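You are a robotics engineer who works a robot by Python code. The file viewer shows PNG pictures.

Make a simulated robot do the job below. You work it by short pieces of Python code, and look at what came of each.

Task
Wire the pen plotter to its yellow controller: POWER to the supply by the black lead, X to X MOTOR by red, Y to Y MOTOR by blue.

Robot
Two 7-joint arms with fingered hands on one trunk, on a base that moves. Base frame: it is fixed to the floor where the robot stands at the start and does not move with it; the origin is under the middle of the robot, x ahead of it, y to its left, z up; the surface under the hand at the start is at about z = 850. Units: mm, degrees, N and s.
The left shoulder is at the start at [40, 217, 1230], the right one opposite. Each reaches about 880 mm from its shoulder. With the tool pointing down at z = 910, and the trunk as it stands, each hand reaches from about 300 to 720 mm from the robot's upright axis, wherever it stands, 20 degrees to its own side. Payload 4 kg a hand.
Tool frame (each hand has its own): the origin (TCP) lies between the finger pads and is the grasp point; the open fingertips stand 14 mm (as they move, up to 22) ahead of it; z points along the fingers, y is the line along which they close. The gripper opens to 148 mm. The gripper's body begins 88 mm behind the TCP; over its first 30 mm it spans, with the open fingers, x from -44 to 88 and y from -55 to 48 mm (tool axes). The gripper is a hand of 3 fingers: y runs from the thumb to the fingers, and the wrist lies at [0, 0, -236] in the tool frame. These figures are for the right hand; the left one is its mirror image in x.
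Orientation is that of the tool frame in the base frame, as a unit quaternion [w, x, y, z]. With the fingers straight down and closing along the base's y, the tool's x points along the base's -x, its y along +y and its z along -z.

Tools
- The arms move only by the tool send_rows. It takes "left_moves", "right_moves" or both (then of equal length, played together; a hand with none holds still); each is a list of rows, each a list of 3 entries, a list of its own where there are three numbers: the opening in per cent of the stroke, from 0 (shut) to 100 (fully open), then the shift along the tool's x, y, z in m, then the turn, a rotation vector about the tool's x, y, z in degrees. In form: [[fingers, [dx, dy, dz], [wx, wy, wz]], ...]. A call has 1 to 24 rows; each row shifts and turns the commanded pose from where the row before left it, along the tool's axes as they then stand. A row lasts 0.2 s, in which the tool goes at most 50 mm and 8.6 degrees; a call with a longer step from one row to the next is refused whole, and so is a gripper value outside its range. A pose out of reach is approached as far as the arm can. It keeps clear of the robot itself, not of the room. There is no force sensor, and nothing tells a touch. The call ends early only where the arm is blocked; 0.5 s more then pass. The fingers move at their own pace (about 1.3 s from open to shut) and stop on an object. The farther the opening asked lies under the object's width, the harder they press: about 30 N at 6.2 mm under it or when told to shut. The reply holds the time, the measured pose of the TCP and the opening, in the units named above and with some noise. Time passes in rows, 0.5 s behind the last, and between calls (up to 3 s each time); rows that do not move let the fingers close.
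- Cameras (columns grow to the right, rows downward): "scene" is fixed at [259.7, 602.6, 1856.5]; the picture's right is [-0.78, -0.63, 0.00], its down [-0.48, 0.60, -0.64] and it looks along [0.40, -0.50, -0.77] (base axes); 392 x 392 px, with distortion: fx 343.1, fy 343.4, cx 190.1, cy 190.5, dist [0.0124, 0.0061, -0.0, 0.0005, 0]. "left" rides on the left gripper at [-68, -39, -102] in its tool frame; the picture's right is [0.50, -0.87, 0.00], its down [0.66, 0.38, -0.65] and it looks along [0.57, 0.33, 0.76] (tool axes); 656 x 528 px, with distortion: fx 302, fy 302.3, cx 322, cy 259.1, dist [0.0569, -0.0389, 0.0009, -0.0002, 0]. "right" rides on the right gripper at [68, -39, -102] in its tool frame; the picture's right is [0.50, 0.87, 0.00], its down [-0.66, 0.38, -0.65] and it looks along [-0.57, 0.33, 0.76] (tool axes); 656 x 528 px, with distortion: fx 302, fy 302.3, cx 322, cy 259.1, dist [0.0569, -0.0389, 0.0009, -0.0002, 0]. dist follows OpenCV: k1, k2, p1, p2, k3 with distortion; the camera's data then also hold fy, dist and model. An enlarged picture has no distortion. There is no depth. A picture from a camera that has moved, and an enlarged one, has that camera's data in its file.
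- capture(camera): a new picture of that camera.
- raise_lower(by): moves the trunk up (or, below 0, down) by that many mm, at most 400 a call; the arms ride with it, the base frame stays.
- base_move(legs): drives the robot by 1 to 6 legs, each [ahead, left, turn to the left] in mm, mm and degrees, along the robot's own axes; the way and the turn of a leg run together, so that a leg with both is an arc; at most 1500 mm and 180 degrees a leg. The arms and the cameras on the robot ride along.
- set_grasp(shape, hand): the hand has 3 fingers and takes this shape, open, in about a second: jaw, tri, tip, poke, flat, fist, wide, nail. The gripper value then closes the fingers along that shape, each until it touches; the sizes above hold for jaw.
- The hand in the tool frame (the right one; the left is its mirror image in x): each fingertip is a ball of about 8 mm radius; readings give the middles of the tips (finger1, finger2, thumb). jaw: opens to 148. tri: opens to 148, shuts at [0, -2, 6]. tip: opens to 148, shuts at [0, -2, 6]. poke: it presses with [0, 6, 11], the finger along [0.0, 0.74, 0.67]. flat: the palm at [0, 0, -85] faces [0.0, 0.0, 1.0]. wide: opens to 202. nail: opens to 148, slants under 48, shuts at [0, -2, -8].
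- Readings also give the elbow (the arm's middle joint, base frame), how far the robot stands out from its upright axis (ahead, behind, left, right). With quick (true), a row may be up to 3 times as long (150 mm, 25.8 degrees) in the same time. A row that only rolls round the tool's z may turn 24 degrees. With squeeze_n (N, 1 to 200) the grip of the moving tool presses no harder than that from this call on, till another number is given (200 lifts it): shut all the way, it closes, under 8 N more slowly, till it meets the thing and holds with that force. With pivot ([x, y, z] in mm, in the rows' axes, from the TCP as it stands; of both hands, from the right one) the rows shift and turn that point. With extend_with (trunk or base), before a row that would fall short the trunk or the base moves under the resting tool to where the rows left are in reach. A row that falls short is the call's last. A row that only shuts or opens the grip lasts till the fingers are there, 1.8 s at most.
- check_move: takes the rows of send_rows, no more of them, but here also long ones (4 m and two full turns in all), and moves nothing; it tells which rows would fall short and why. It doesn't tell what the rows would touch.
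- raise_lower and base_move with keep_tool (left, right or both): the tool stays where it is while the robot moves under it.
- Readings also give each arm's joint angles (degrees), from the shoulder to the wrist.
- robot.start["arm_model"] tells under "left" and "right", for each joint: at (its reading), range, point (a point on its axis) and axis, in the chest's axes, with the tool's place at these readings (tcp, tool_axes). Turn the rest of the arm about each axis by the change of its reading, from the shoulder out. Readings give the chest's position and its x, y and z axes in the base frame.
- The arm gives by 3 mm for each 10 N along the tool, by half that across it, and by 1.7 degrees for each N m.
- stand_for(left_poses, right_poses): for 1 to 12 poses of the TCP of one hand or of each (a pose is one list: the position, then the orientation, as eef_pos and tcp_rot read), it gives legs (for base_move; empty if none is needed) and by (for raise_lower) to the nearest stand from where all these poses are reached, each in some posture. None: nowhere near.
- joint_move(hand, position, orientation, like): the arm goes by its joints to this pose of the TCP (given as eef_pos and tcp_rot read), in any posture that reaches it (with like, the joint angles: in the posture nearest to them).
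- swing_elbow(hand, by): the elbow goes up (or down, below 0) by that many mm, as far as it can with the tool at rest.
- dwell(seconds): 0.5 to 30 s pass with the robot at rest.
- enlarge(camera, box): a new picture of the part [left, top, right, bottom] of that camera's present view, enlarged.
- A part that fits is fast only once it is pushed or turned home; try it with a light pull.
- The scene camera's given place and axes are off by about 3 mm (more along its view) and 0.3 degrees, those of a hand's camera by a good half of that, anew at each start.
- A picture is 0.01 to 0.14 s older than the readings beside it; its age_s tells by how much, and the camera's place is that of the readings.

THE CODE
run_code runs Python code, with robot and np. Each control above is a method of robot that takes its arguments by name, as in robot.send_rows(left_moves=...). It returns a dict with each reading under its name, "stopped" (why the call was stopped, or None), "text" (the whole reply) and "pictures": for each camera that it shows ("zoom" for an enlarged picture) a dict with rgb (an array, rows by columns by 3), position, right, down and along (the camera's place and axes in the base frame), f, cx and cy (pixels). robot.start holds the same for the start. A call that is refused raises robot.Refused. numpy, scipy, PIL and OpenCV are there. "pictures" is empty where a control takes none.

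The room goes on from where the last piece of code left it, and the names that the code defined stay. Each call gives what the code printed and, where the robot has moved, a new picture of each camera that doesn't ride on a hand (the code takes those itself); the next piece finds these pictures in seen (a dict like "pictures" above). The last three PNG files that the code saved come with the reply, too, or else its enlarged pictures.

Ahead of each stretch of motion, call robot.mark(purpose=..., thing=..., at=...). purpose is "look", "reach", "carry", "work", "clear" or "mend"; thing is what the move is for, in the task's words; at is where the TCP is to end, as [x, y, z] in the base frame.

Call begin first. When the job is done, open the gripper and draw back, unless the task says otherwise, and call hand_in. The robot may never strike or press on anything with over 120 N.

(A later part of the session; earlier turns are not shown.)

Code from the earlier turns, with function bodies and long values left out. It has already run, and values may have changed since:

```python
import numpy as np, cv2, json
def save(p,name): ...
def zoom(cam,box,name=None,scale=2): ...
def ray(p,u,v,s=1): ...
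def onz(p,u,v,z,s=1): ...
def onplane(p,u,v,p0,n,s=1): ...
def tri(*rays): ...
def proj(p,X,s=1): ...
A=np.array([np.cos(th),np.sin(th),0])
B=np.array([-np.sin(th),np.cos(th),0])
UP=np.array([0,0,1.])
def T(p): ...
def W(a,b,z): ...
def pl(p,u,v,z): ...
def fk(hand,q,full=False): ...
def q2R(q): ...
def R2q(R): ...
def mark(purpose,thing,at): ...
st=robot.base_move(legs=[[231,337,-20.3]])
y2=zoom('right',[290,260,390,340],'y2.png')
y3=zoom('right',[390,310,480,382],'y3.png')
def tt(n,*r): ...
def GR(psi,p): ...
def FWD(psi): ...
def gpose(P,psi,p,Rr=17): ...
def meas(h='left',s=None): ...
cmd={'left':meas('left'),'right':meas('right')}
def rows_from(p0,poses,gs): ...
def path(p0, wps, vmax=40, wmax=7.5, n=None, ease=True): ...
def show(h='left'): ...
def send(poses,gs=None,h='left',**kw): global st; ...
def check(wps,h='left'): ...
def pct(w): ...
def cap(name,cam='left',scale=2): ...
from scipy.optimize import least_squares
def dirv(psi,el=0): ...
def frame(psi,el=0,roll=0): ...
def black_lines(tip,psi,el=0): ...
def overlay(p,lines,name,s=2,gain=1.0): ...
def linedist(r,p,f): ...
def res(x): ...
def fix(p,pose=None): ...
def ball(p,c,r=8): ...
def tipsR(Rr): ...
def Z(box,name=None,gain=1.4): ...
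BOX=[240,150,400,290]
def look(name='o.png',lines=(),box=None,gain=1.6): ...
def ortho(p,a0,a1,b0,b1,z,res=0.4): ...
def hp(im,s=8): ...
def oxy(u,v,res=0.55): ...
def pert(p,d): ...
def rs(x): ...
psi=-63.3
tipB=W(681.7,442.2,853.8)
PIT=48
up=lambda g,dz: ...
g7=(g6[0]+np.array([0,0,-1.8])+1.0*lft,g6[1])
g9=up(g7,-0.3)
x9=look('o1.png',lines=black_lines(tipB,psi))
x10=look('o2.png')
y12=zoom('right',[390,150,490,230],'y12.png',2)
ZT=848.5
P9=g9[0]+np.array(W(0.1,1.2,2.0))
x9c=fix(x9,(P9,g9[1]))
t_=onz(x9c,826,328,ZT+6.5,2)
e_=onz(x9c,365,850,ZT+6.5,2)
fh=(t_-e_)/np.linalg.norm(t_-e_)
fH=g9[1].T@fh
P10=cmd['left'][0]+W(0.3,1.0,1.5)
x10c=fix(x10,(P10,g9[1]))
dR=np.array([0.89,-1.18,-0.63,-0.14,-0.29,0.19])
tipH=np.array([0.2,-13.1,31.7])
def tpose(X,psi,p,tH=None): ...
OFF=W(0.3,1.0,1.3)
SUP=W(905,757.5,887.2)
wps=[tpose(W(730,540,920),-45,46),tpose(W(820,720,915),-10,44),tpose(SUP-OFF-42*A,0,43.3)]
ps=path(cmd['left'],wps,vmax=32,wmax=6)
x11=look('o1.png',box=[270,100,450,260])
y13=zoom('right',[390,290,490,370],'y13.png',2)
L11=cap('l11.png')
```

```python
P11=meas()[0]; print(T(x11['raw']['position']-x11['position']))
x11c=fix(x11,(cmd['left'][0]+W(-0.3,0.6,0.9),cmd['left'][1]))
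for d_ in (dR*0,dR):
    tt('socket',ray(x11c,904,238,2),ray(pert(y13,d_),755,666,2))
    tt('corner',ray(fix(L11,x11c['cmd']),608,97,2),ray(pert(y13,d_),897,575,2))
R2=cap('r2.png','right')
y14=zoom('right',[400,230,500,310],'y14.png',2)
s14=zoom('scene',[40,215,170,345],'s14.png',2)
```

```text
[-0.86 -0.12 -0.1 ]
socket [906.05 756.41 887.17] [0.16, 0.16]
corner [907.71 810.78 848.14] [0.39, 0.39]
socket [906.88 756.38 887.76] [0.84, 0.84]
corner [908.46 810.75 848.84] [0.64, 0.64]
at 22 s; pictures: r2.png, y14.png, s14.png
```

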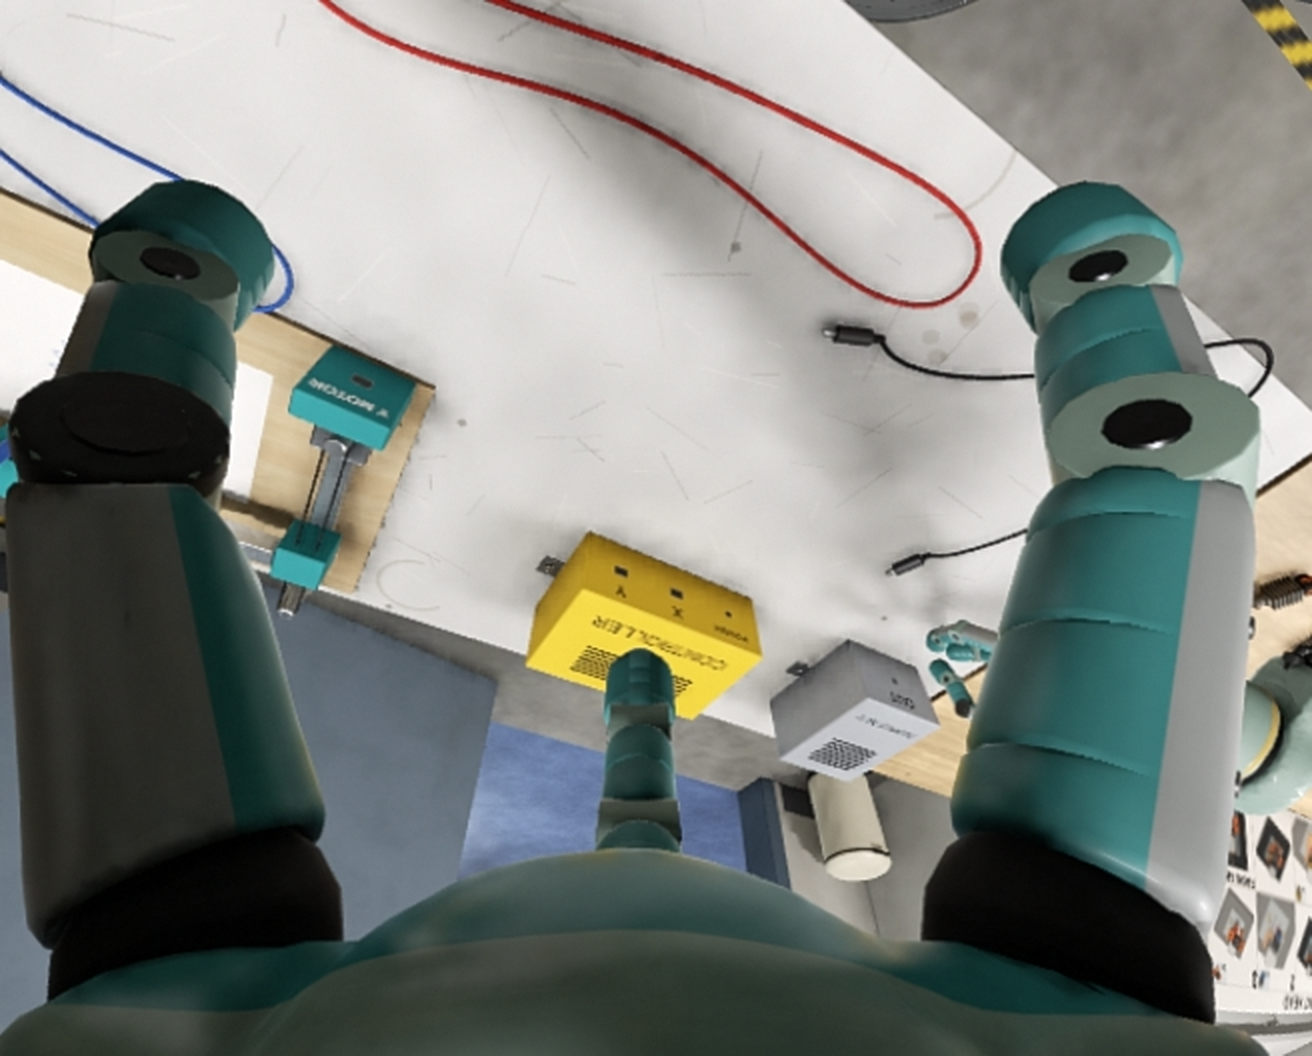

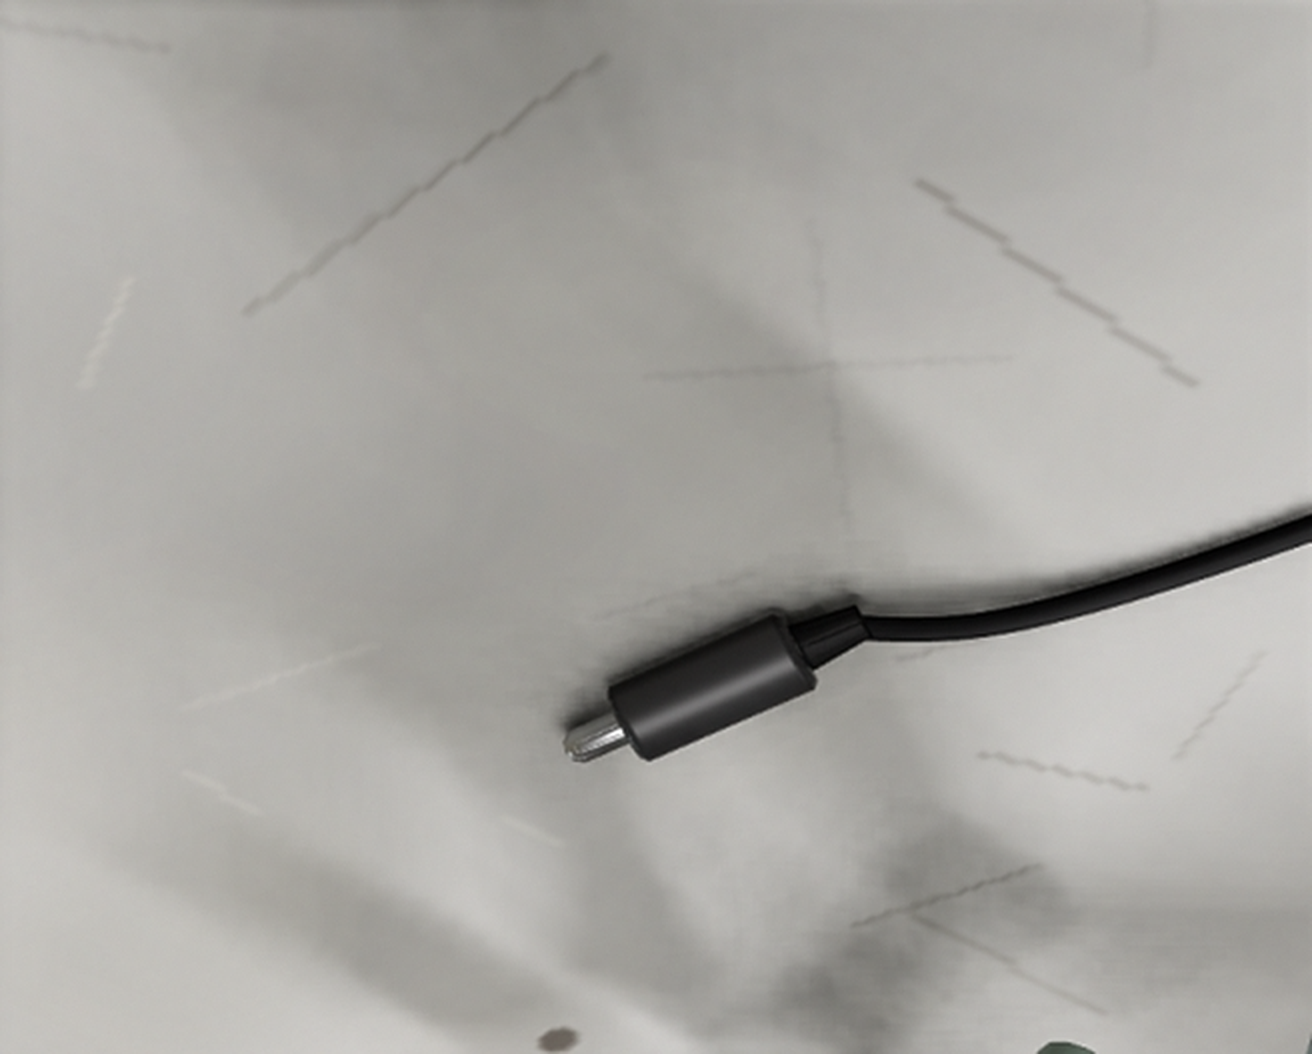

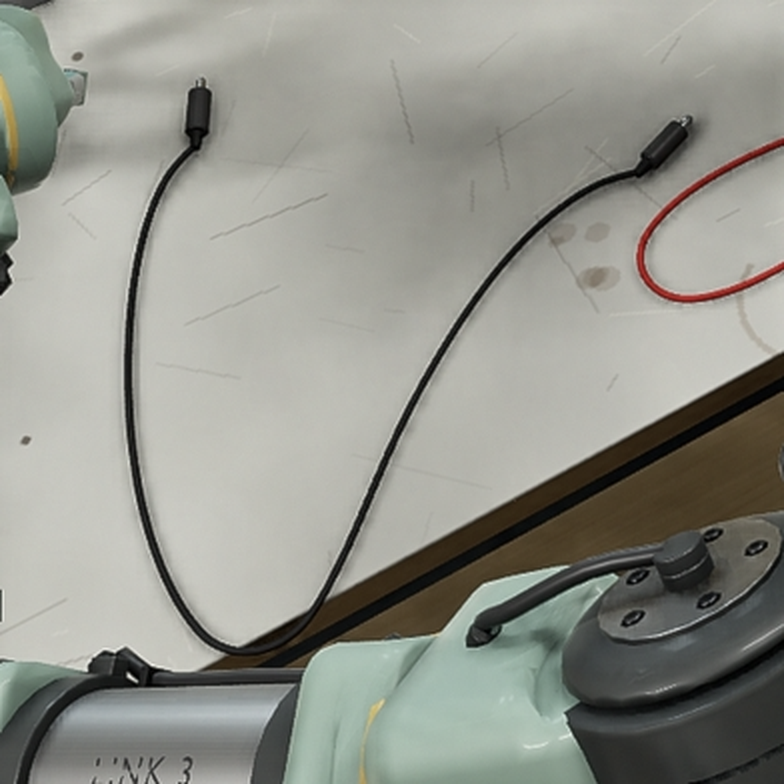

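```python
ZT=848.4
t_=onz(y14,580,746,ZT+6.5,2); e_=onz(y14,863,622,ZT+6.5,2); d=T(t_-e_); psi=np.degrees(np.arctan2(d[1],d[0])); print(T(t_),T(e_),psi,np.linalg.norm(d))
print(T(onz(fix(L11,x11c['cmd']),553,797,ZT+6.5,2)))
tipB=t_+2.2*FWD(psi); PIT=56
Pk=tipB-33*FWD(psi); Pk[2]=859.4
OFF=W(-0.2,0.7,1.0)
g=gpose(Pk-OFF,psi,PIT,14.5)
mark('mend','black lead plug',g[0])
ps=path(cmd['left'],[up(g,14)],vmax=28,wmax=7)
send(ps,pct(25))
def Zc(box):
    return fix(zoom('left',box),(cmd['left'][0]+OFF,cmd['left'][1]))
def look(name='o.png',lines=(),box=None,gain=1.6):
    z=Zc(box or BOX); P,R=z['cmd']
    overlay(z,[ball(z,P+R@np.array(t)) for t in st['left_fingertips']]+list(lines),name,gain=gain); print('raw-cam',T(z['raw']['position']-z['position'])); return z
x12=look(lines=black_lines(tipB,psi))
y15=zoom('right',[420,245,520,325],'y15.png',2)
```

```text
[800.84 654.79 854.9 ] [759.44 672.28 854.9 ] -22.893329669598174 44.94940703745556
[761.86 672.91 854.9 ]
left t 23.6 stopped None TCP [771.41 666.92 882.6 ] err(a,b,z) [-0.41  0.49  0.83] rot err [-0.29  0.03  0.18] w 23.6
  tips [[-18.3, 8.8, 6.1], [17.3, 9.9, 5.8], [0.0, -20.7, 5.6]] ->  [[778.6, 683.7, 871.8], [764.1, 651.2, 871.2], [786.4, 660.7, 896.7]]
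  q [28.4, 52.7, -40.7, 100.6, -146.8, 40.7, 5.8] elbow [ 337.29  865.13 1031.8 ] chest [ 173.5   373.18 1230.2 ]
raw-cam [-0.   -0.78 -1.4 ]
at 24 s; pictures: scene, o.png, y15.png
```

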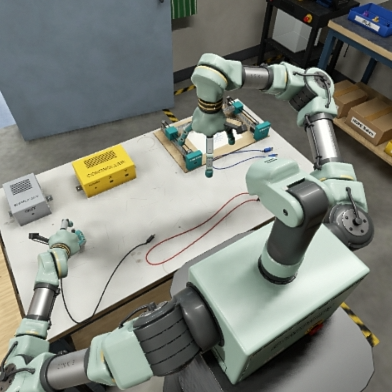

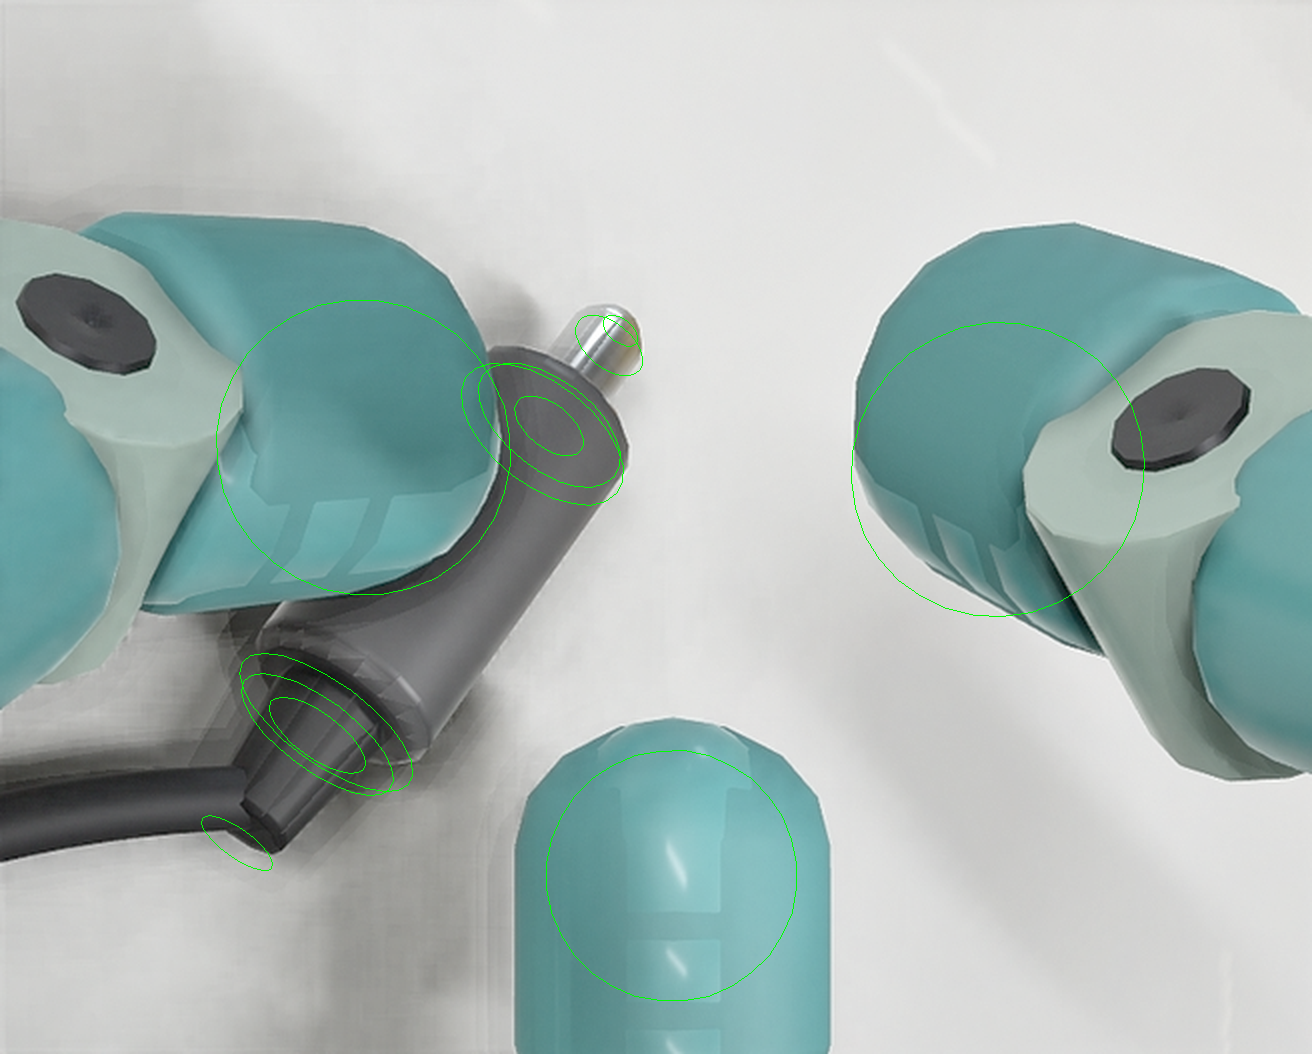

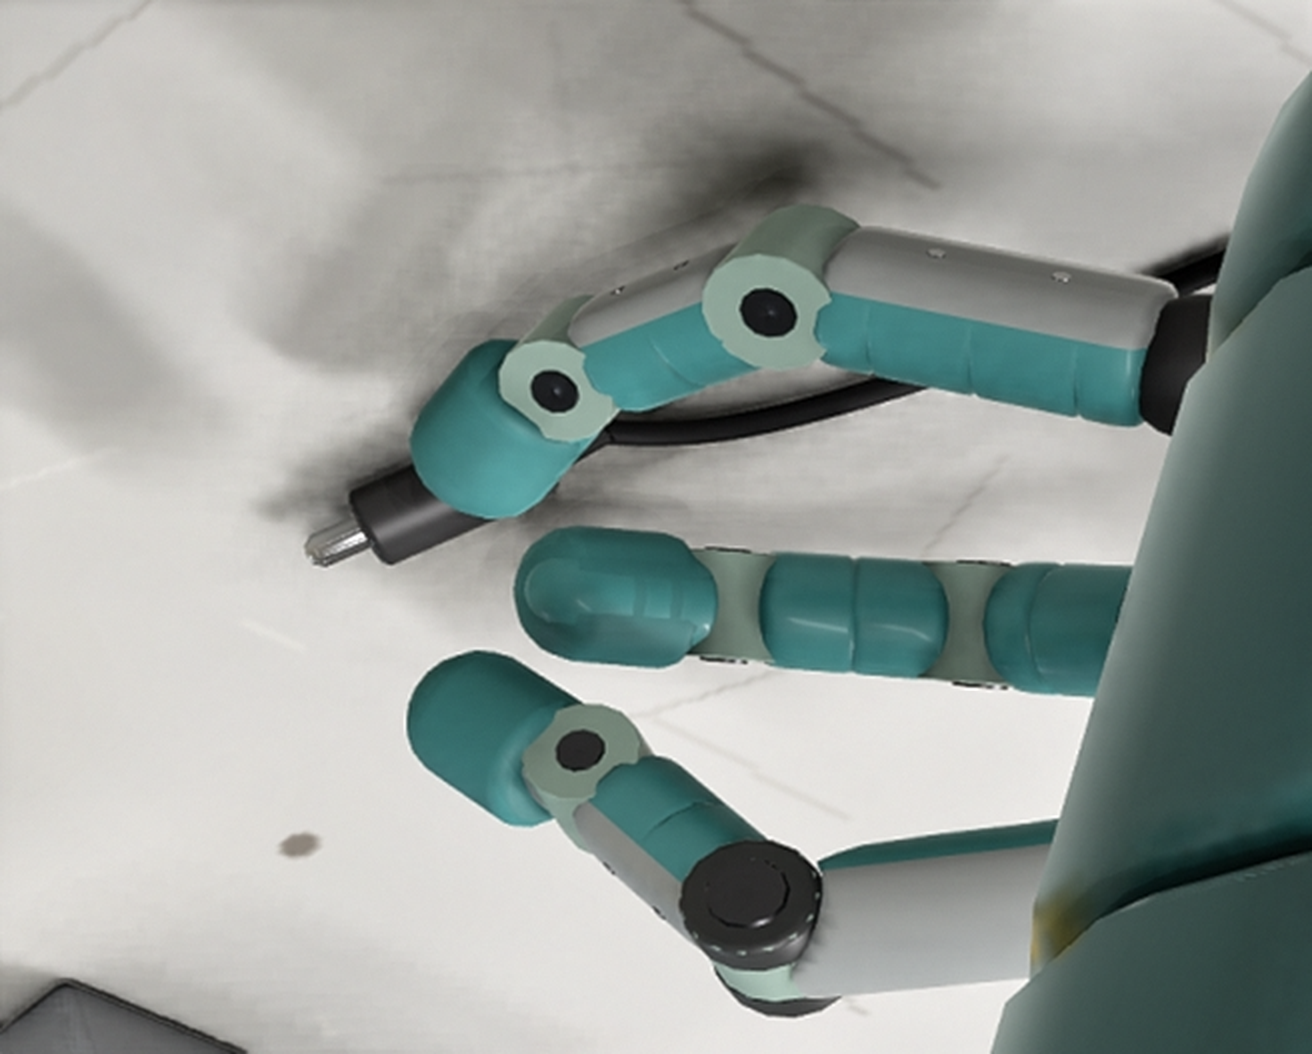

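```python
tipB=tipB+1.3*FWD(psi)
gg=(g[0]+1.3*FWD(psi)+np.array([0,0,-0.6]),g[1])
send([up(gg,7),up(gg,2),gg],[pct(25),pct(20),pct(20)])
x13=look('o1.png',lines=black_lines(tipB,psi))
send([gg,gg,gg],pct(9),squeeze_n=4)
x14=look('o2.png',lines=black_lines(tipB,psi))
y16=zoom('right',[420,245,520,325],'y16.png',2)
```

```text
left t 24.9 stopped None TCP [773.79 667.7  869.3 ] err(a,b,z) [0.77 1.77 2.13] rot err [-0.1  -0.08 -0.  ] w 20.4
  tips [[-14.4, 7.9, 5.9], [14.9, 8.1, 5.2], [0.3, -18.7, 6.3]] ->  [[779.8, 680.8, 859.4], [767.8, 654.0, 859.7], [788.1, 661.3, 881.3]]
  q [27.6, 51.6, -40.9, 98.5, -146.3, 38.5, 4.9] elbow [ 336.69  865.33 1027.6 ] chest [ 173.25  372.98 1230.2 ]
raw-cam [-0.56  0.6  -1.5 ]
left t 26.0 stopped None TCP [774.19 668.06 867.3 ] err(a,b,z) [1.17 2.13 0.13] rot err [-0.14  0.1   0.06] w 11.2
  tips [[-12.3, 5.7, 5.9], [11.4, 5.0, 4.8], [0.0, -9.2, 3.7]] ->  [[780.5, 678.7, 859.2], [770.8, 657.1, 860.5], [781.8, 664.9, 872.9]]
  q [27.5, 51.5, -40.9, 98.5, -146.5, 38.6, 5.0] elbow [ 337.24  868.42 1024.8 ] chest [ 173.63  373.12 1230.2 ]
raw-cam [ 1.06  1.1  -2.1 ]
at 26 s; pictures: scene, o1.png, o2.png, y16.png
```

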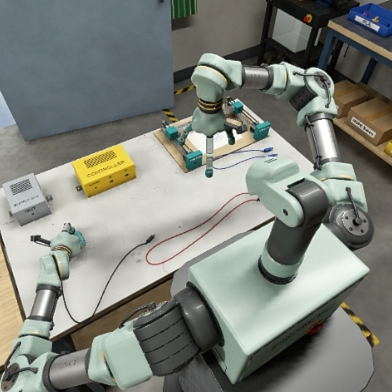

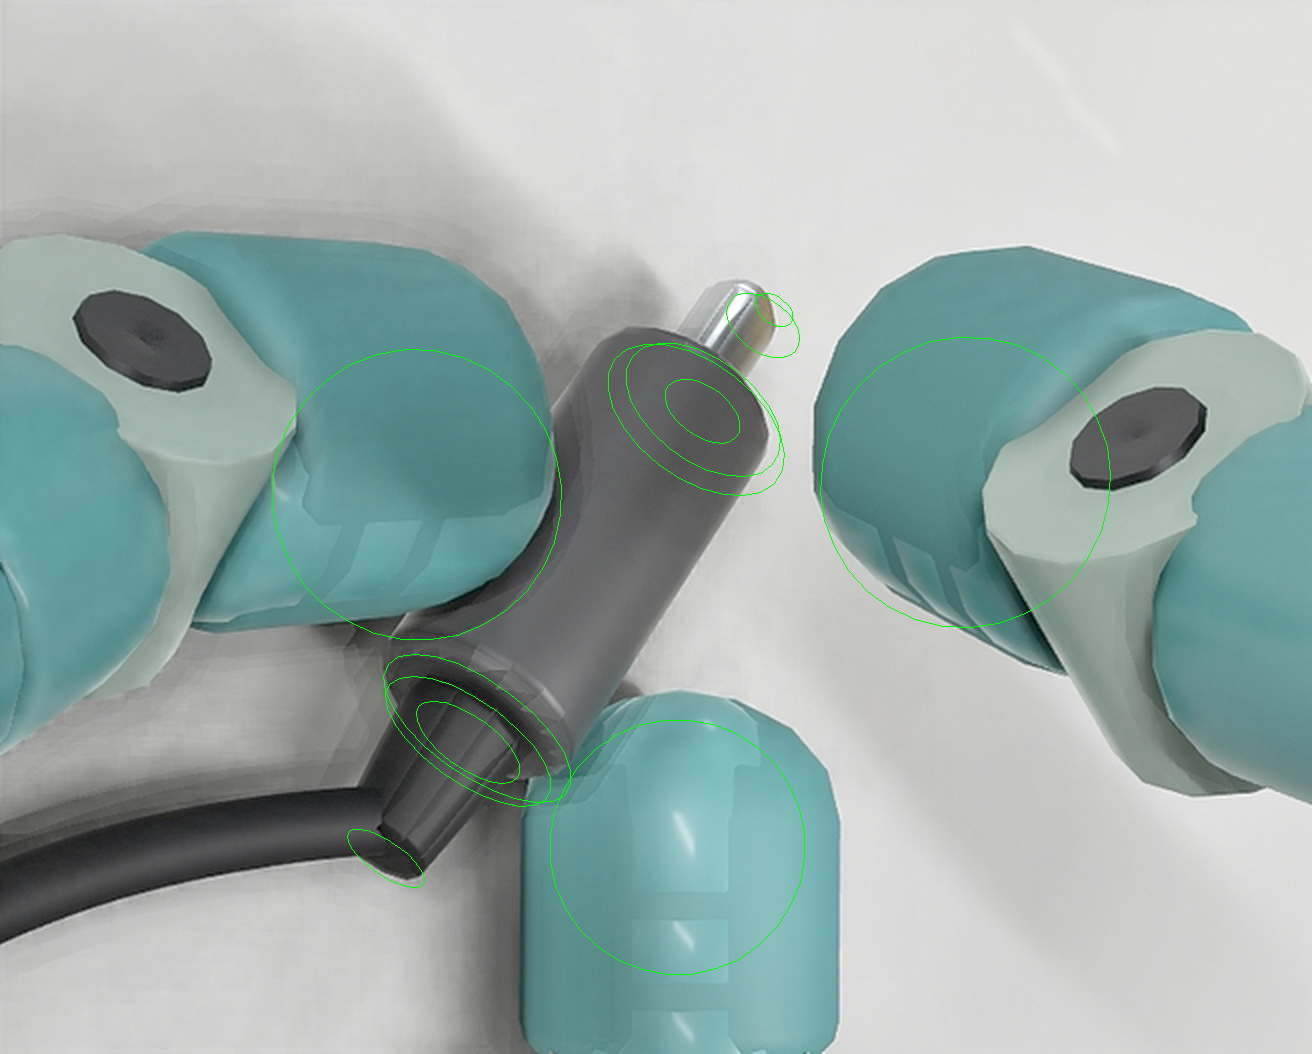

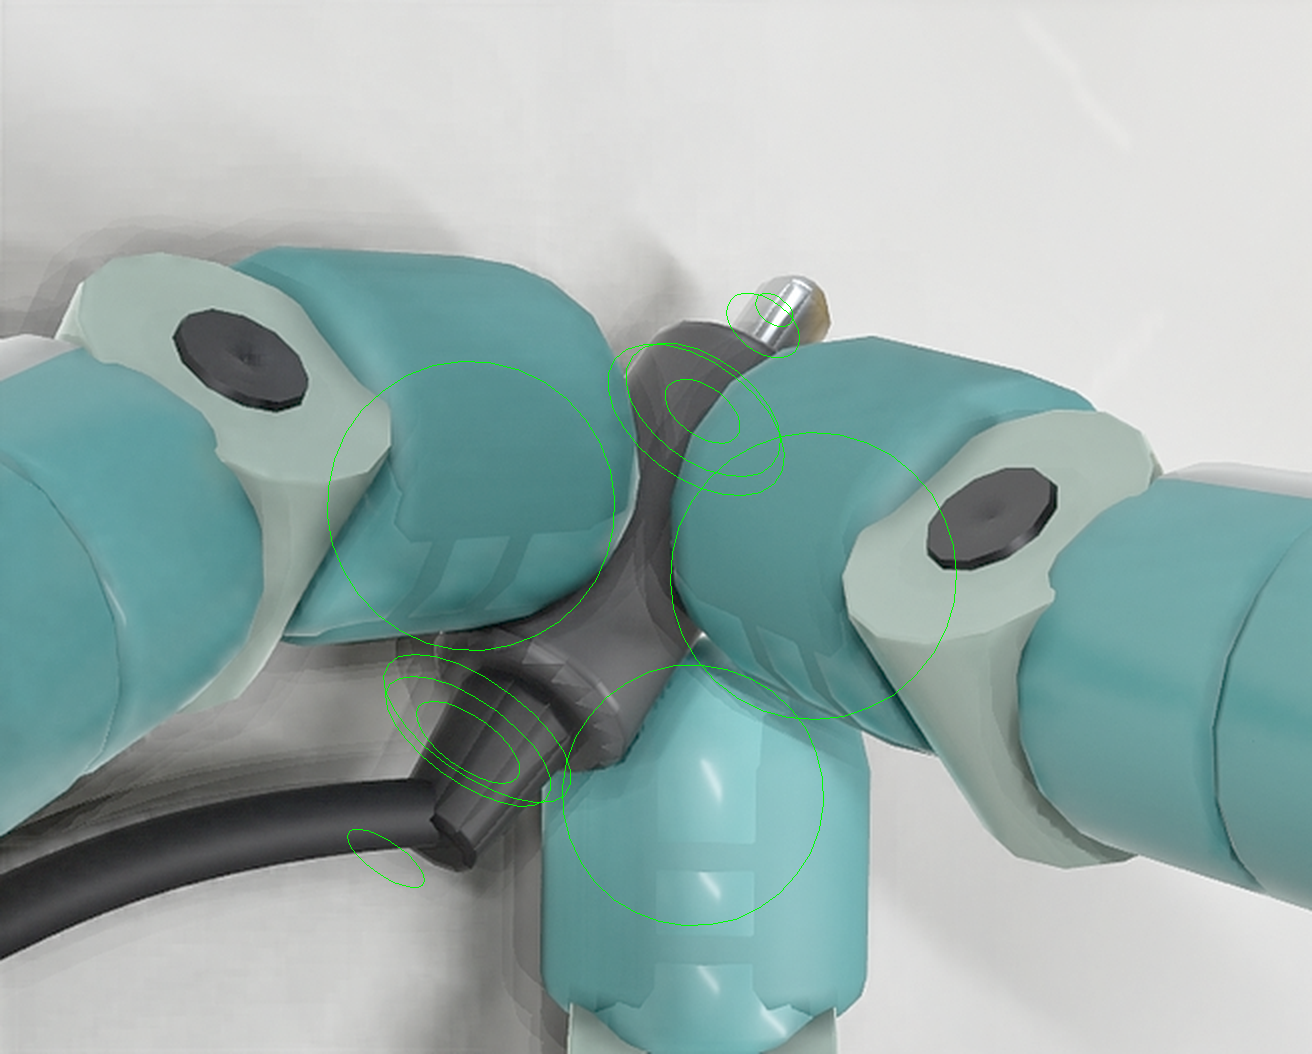

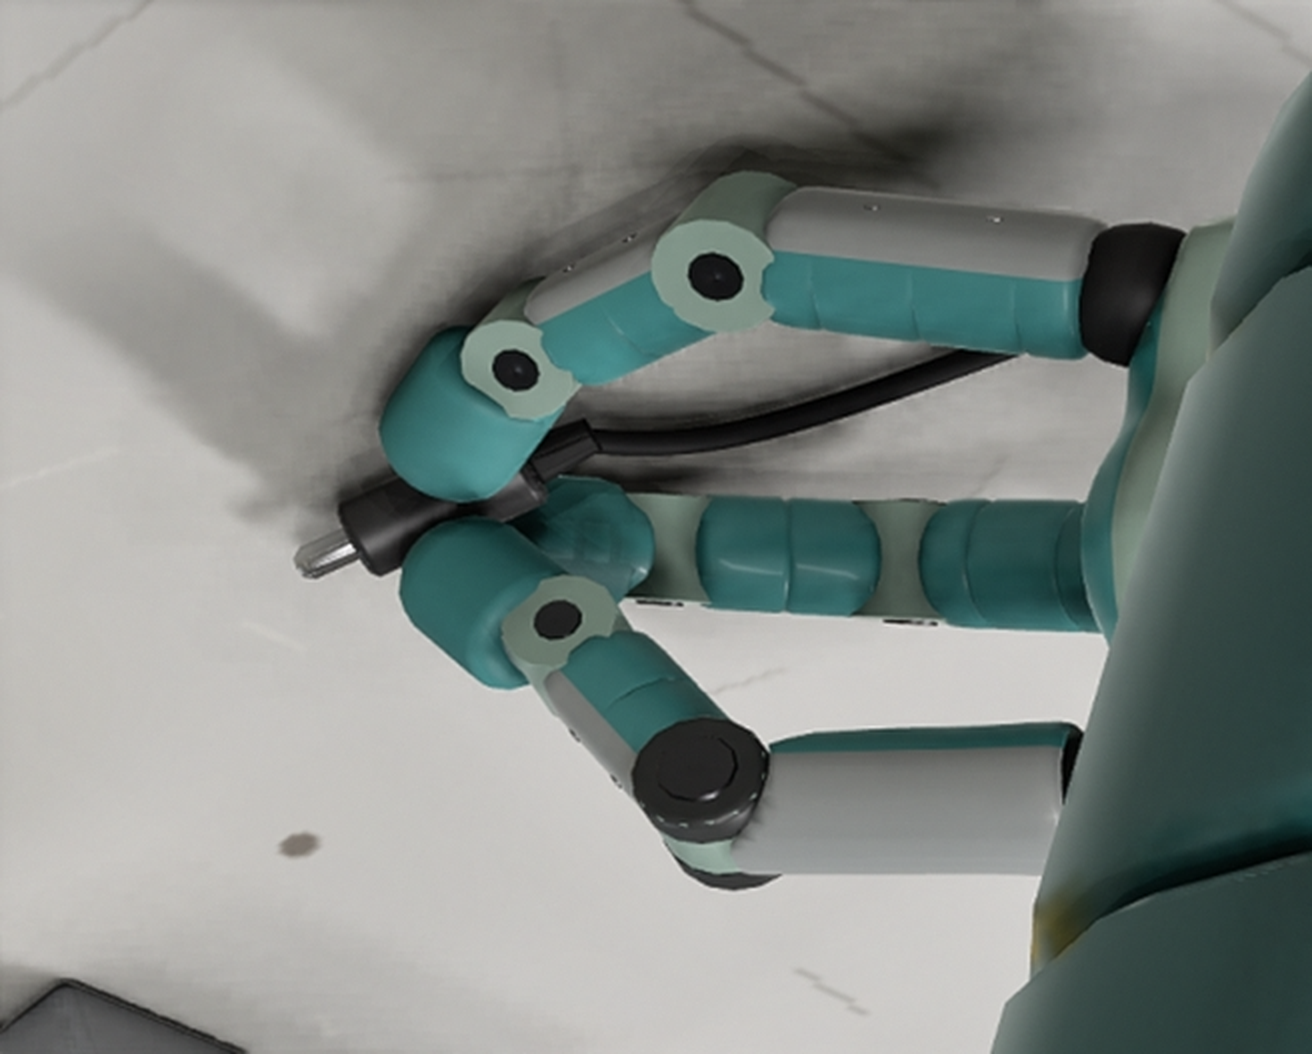

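```python
mark('carry','black lead plug',tpose(W(916,756.4,887.3),0,PIT)[0])
send([up(gg,5),up(gg,13),up(gg,22),up(gg,29)])
x15=look('o1.png')
y17=zoom('right',[420,255,520,335],'y17.png',2)
```

```text
left t 27.3 stopped None TCP [773.53 666.96 897.3 ] err(a,b,z) [0.51 1.03 1.13] rot err [-0.25 -0.15  0.11] w 9.7
  tips [[-12.4, 7.2, 7.0], [12.4, 7.3, 6.4], [0.0, -13.2, 6.3]] ->  [[780.0, 677.7, 887.4], [769.9, 655.0, 887.7], [785.1, 662.1, 904.8]]
  q [29.5, 53.3, -40.2, 102.0, -146.5, 42.7, 5.5] elbow [ 341.34  871.76 1039.5 ] chest [ 173.59  373.22 1230.2 ]
raw-cam [ 0.26  0.69 -1.3 ]
at 27 s; pictures: scene, o1.png, y17.png
```

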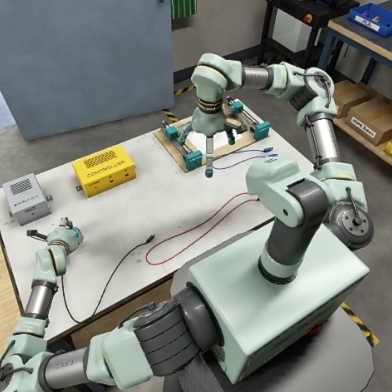

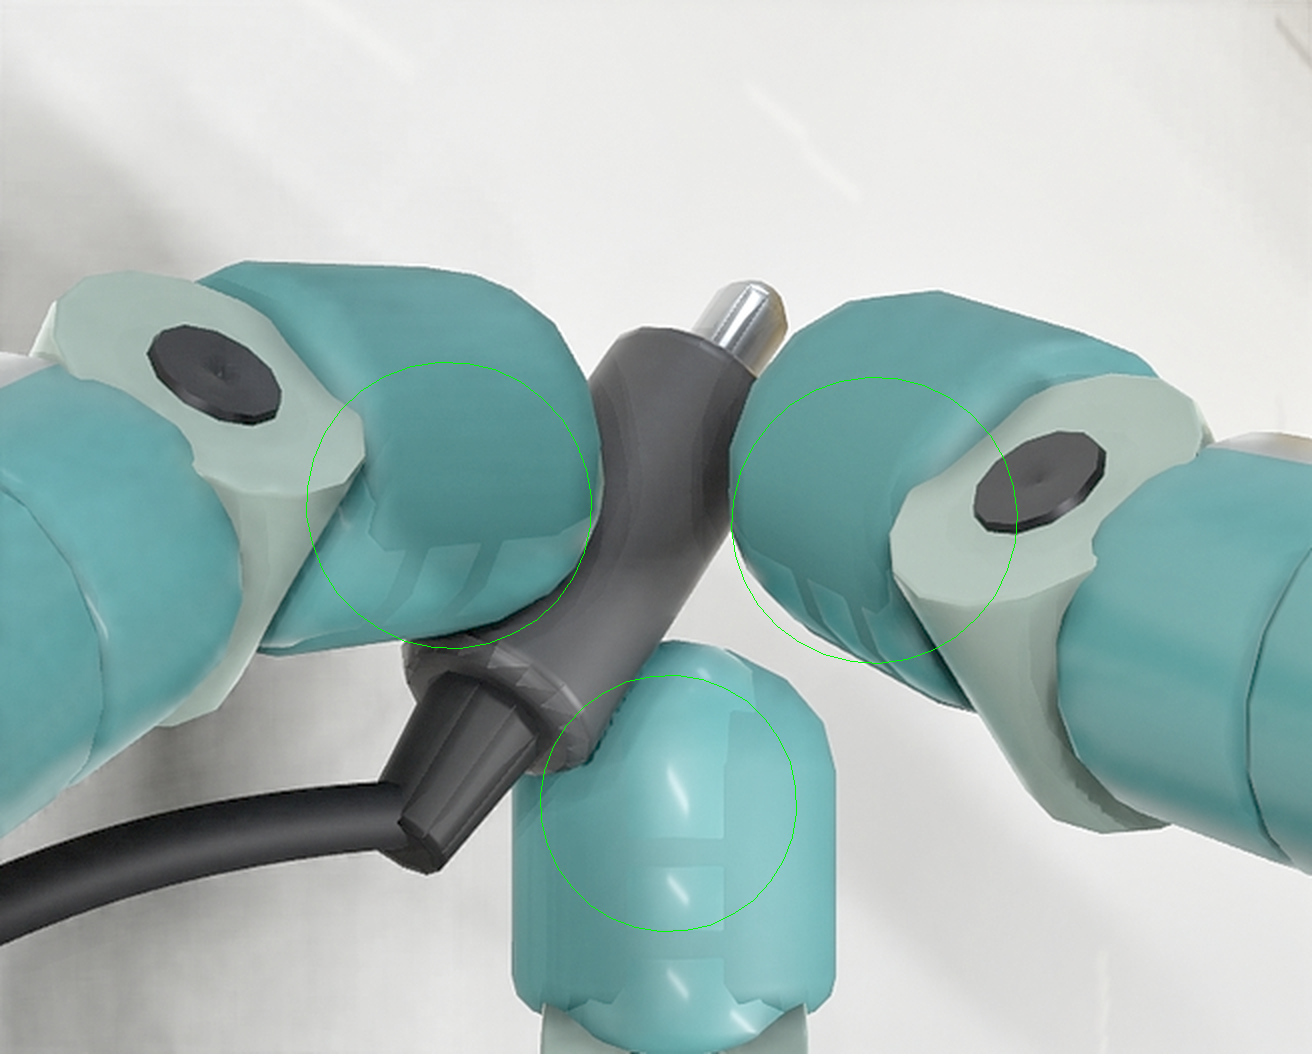

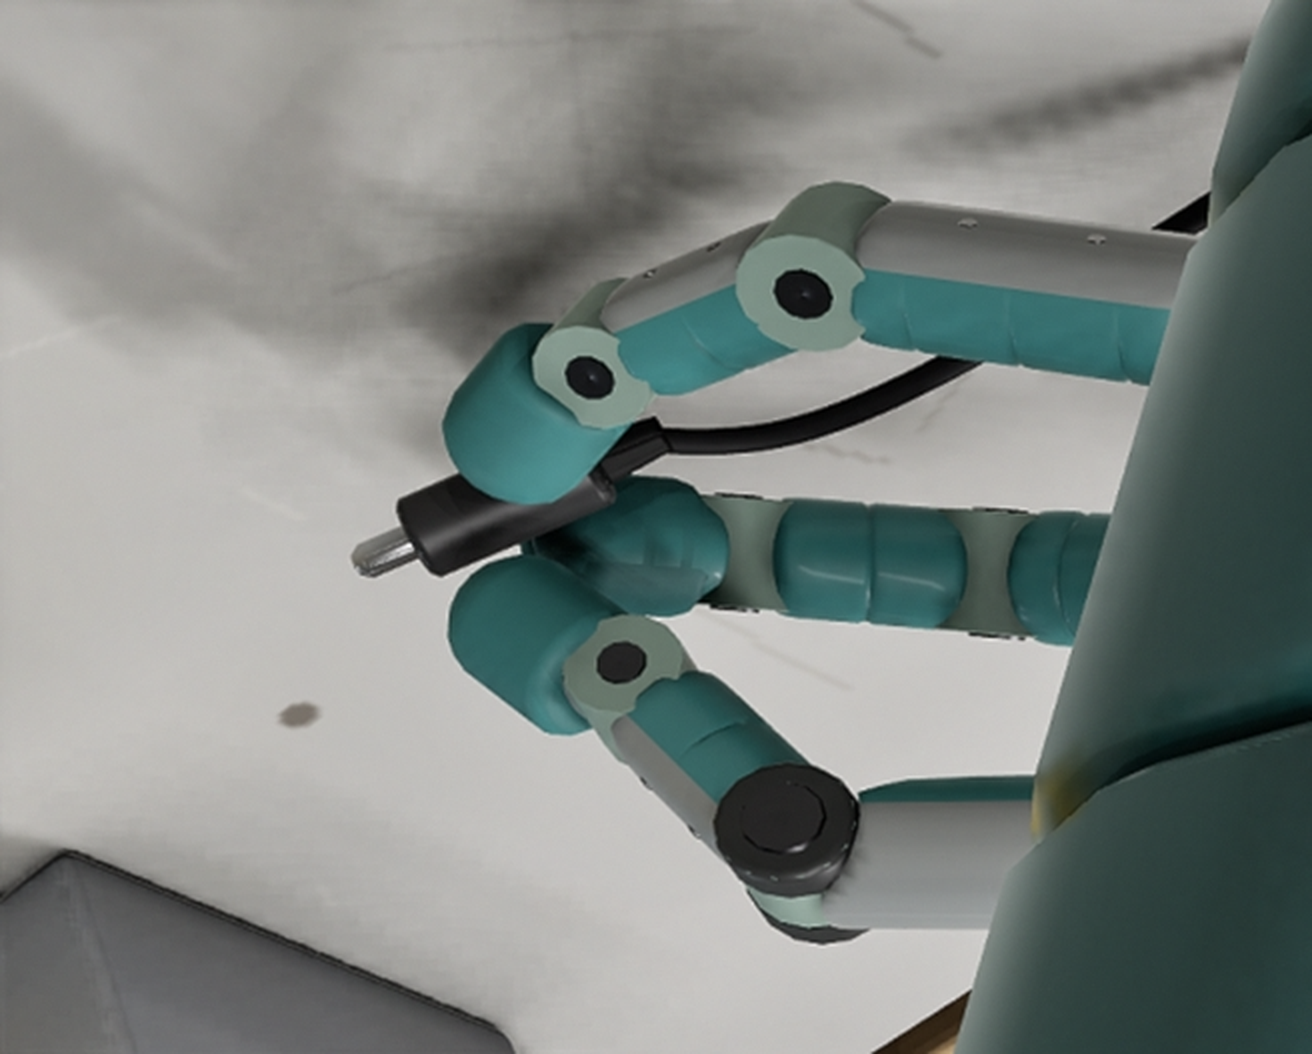

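```python
def inhand(xl,yr,pl_,pr_,bl_,br_,d=2.2):
    P,R=xl['cmd']
    X=tt('pin',ray(xl,*pl_,2),ray(yr,*pr_,2)); E=tt('boot',ray(xl,*bl_,2),ray(yr,*br_,2))
    f=(X-E)/np.linalg.norm(X-E); tf=T(f)
    print('len',np.linalg.norm(X-E),'psi',np.degrees(np.arctan2(tf[1],tf[0])),'el',np.degrees(np.arcsin(tf[2])))
    tH=R.T@(X+d*f-P); fH=R.T@f; print('tipH',tH,'fH',fH); return tH,fH
tipH,fH=inhand(x15,y17,(750,315),(368,560),(420,848),(661,435))
def aim(X,fH,tH,psi=0,el=0):
    # hand pose that puts the plug's tip at X with its axis along (psi,el), pinch axis level
    so=least_squares(lambda x:GR(x[0],x[1])@fH-dirv(psi,el),[psi,55]); R=GR(*so.x)
    return (np.array(X)-R@tH-OFF,R),so.x
SUP=W(906.3,756.4,887.3)
gA,xx=aim(SUP-14*A,fH,tipH); print(xx)
gM,_=aim(SUP-45*A-12*B+2*UP,fH,tipH,-4)
ps=path(cmd['left'],[gM,gA],vmax=14,wmax=4); print(len(ps))
```

```text
pin [802.97 654.67 882.93] [0.25, 0.25]
boot [760.91 670.26 884.22] [0.21, 0.21]
len 44.863976749107785 psi -20.33350520237579 el -1.648274112040539
tipH [-0.81 -7.51 36.69] fH [-0.04 -0.53  0.84]
[-2.56 57.65]
12
at 27 s; pictures: none, as the robot has not moved
```

```python
send(ps)
x16=look('o1.png',box=[270,120,410,240])
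y18=zoom('right',[420,320,490,376],'y18.png',2)
```

```text
left t 30.5 stopped None TCP [858.23 758.53 899.8 ] err(a,b,z) [0.74 2.07 0.21] rot err [-0.22  0.19 -0.04] w 9.8
  tips [[-12.3, 5.9, 6.1], [11.5, 6.6, 5.2], [0.0, -13.2, 6.3]] ->  [[860.7, 770.7, 891.5], [858.5, 747.0, 891.5], [870.6, 758.0, 907.5]]
  q [36.0, 45.2, -35.9, 84.2, -160.2, 46.8, 14.6] elbow [ 383.98  838.   1023.  ] chest [ 174.07  374.25 1227.  ]
raw-cam [ 0.94 -1.25 -1.09]
at 30 s; pictures: scene, o1.png, y18.png
```

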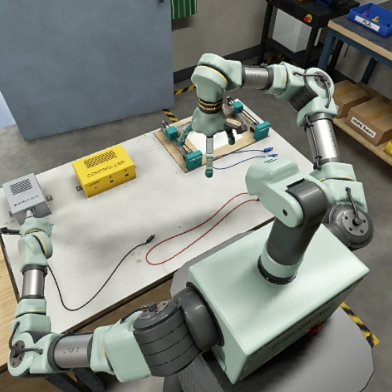

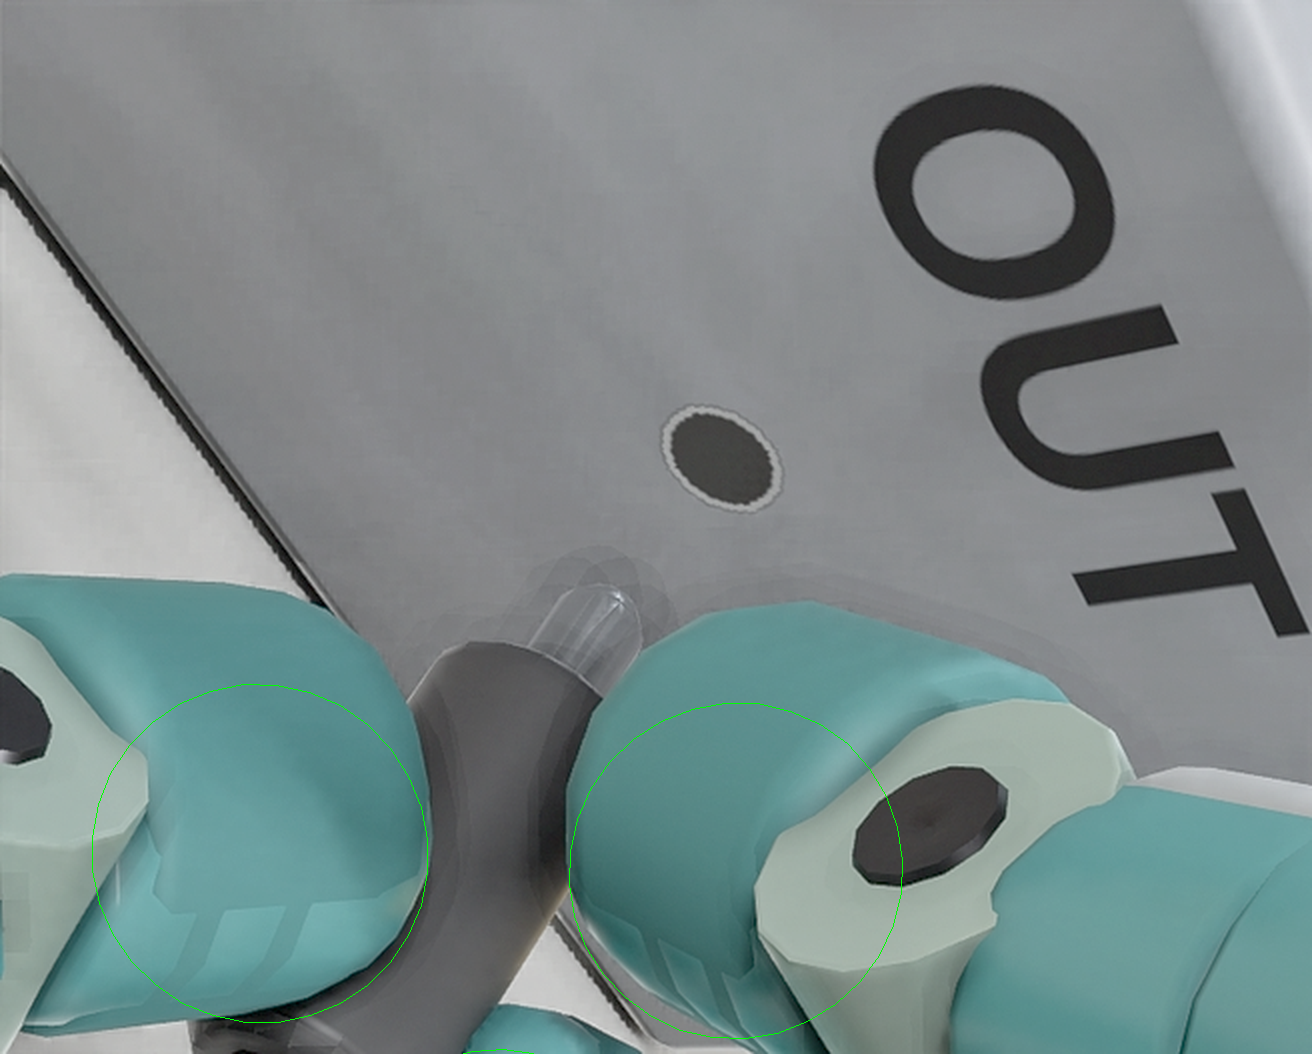

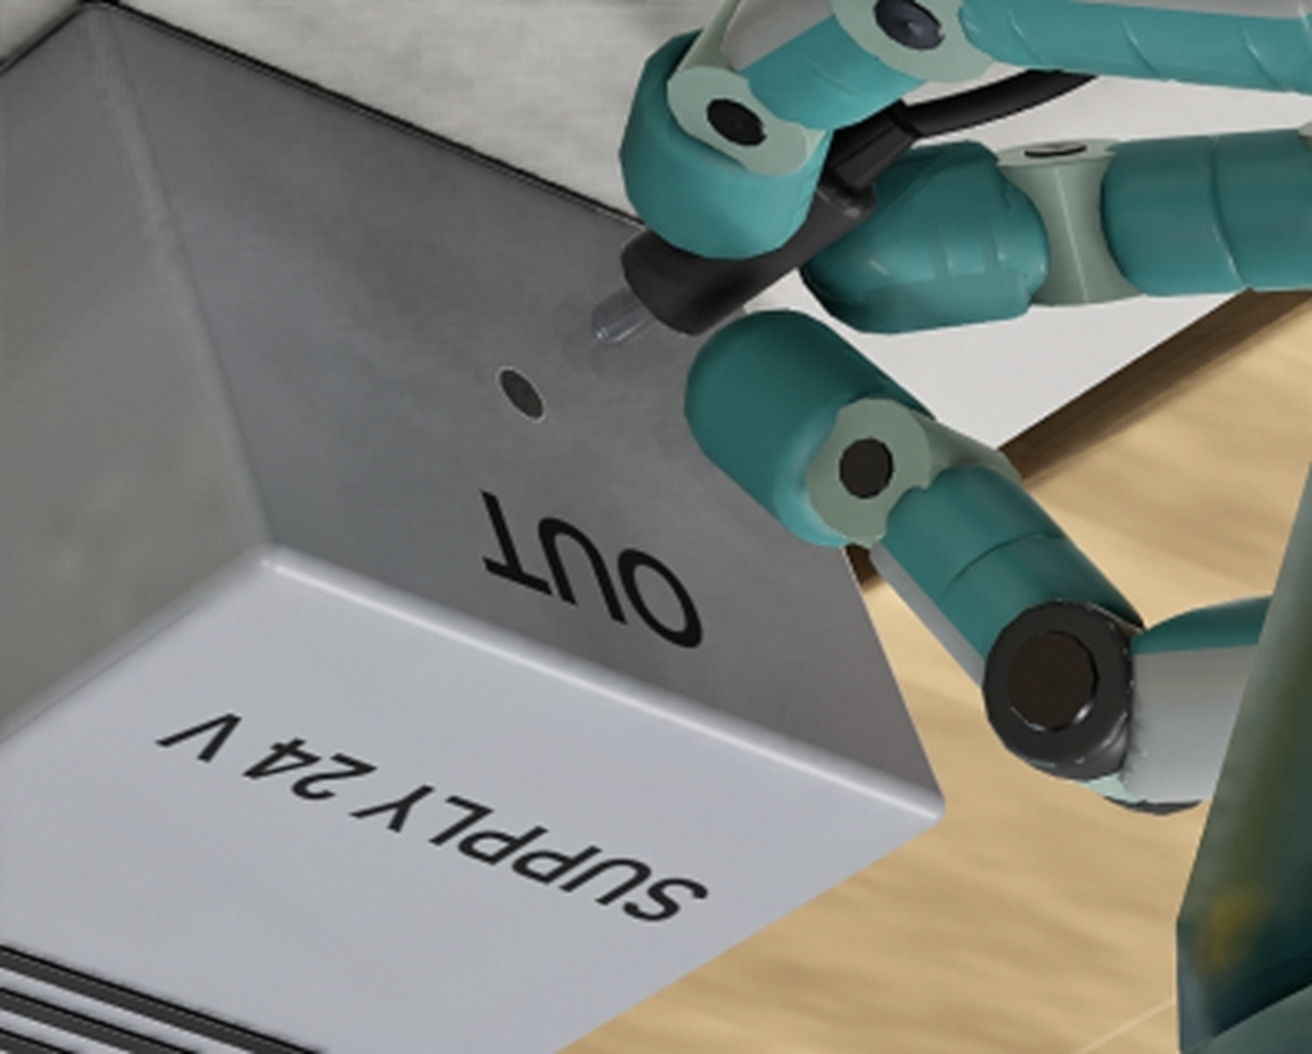

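```python
x17=look('o1.png')
Sx=tt('socket',ray(x16,722,459,2),ray(y18,521,394,2))
Xp=tt('pin',ray(x16,598,628,2),ray(y18,613,323,2))
print('pin->socket',T(Sx-Xp))
# face direction from the bottom edge
for p,a_,b_ in [(x16,(0,172),(325,603)),(y18,(110,3),(640,222))]:
    d=T(onz(p,*a_,ZT,2)-onz(p,*b_,ZT,2)); print(np.degrees(np.arctan(d[0]/d[1])))
```

```text
raw-cam [ 0.94 -1.25 -1.09]
socket [905.61 755.58 888.24] [0.3, 0.3]
pin [890.68 756.02 887.07] [0.41, 0.41]
pin->socket [14.92 -0.44  1.16]
-0.6728634318205884
-0.293352055313786
at 30 s; pictures: o1.png
```

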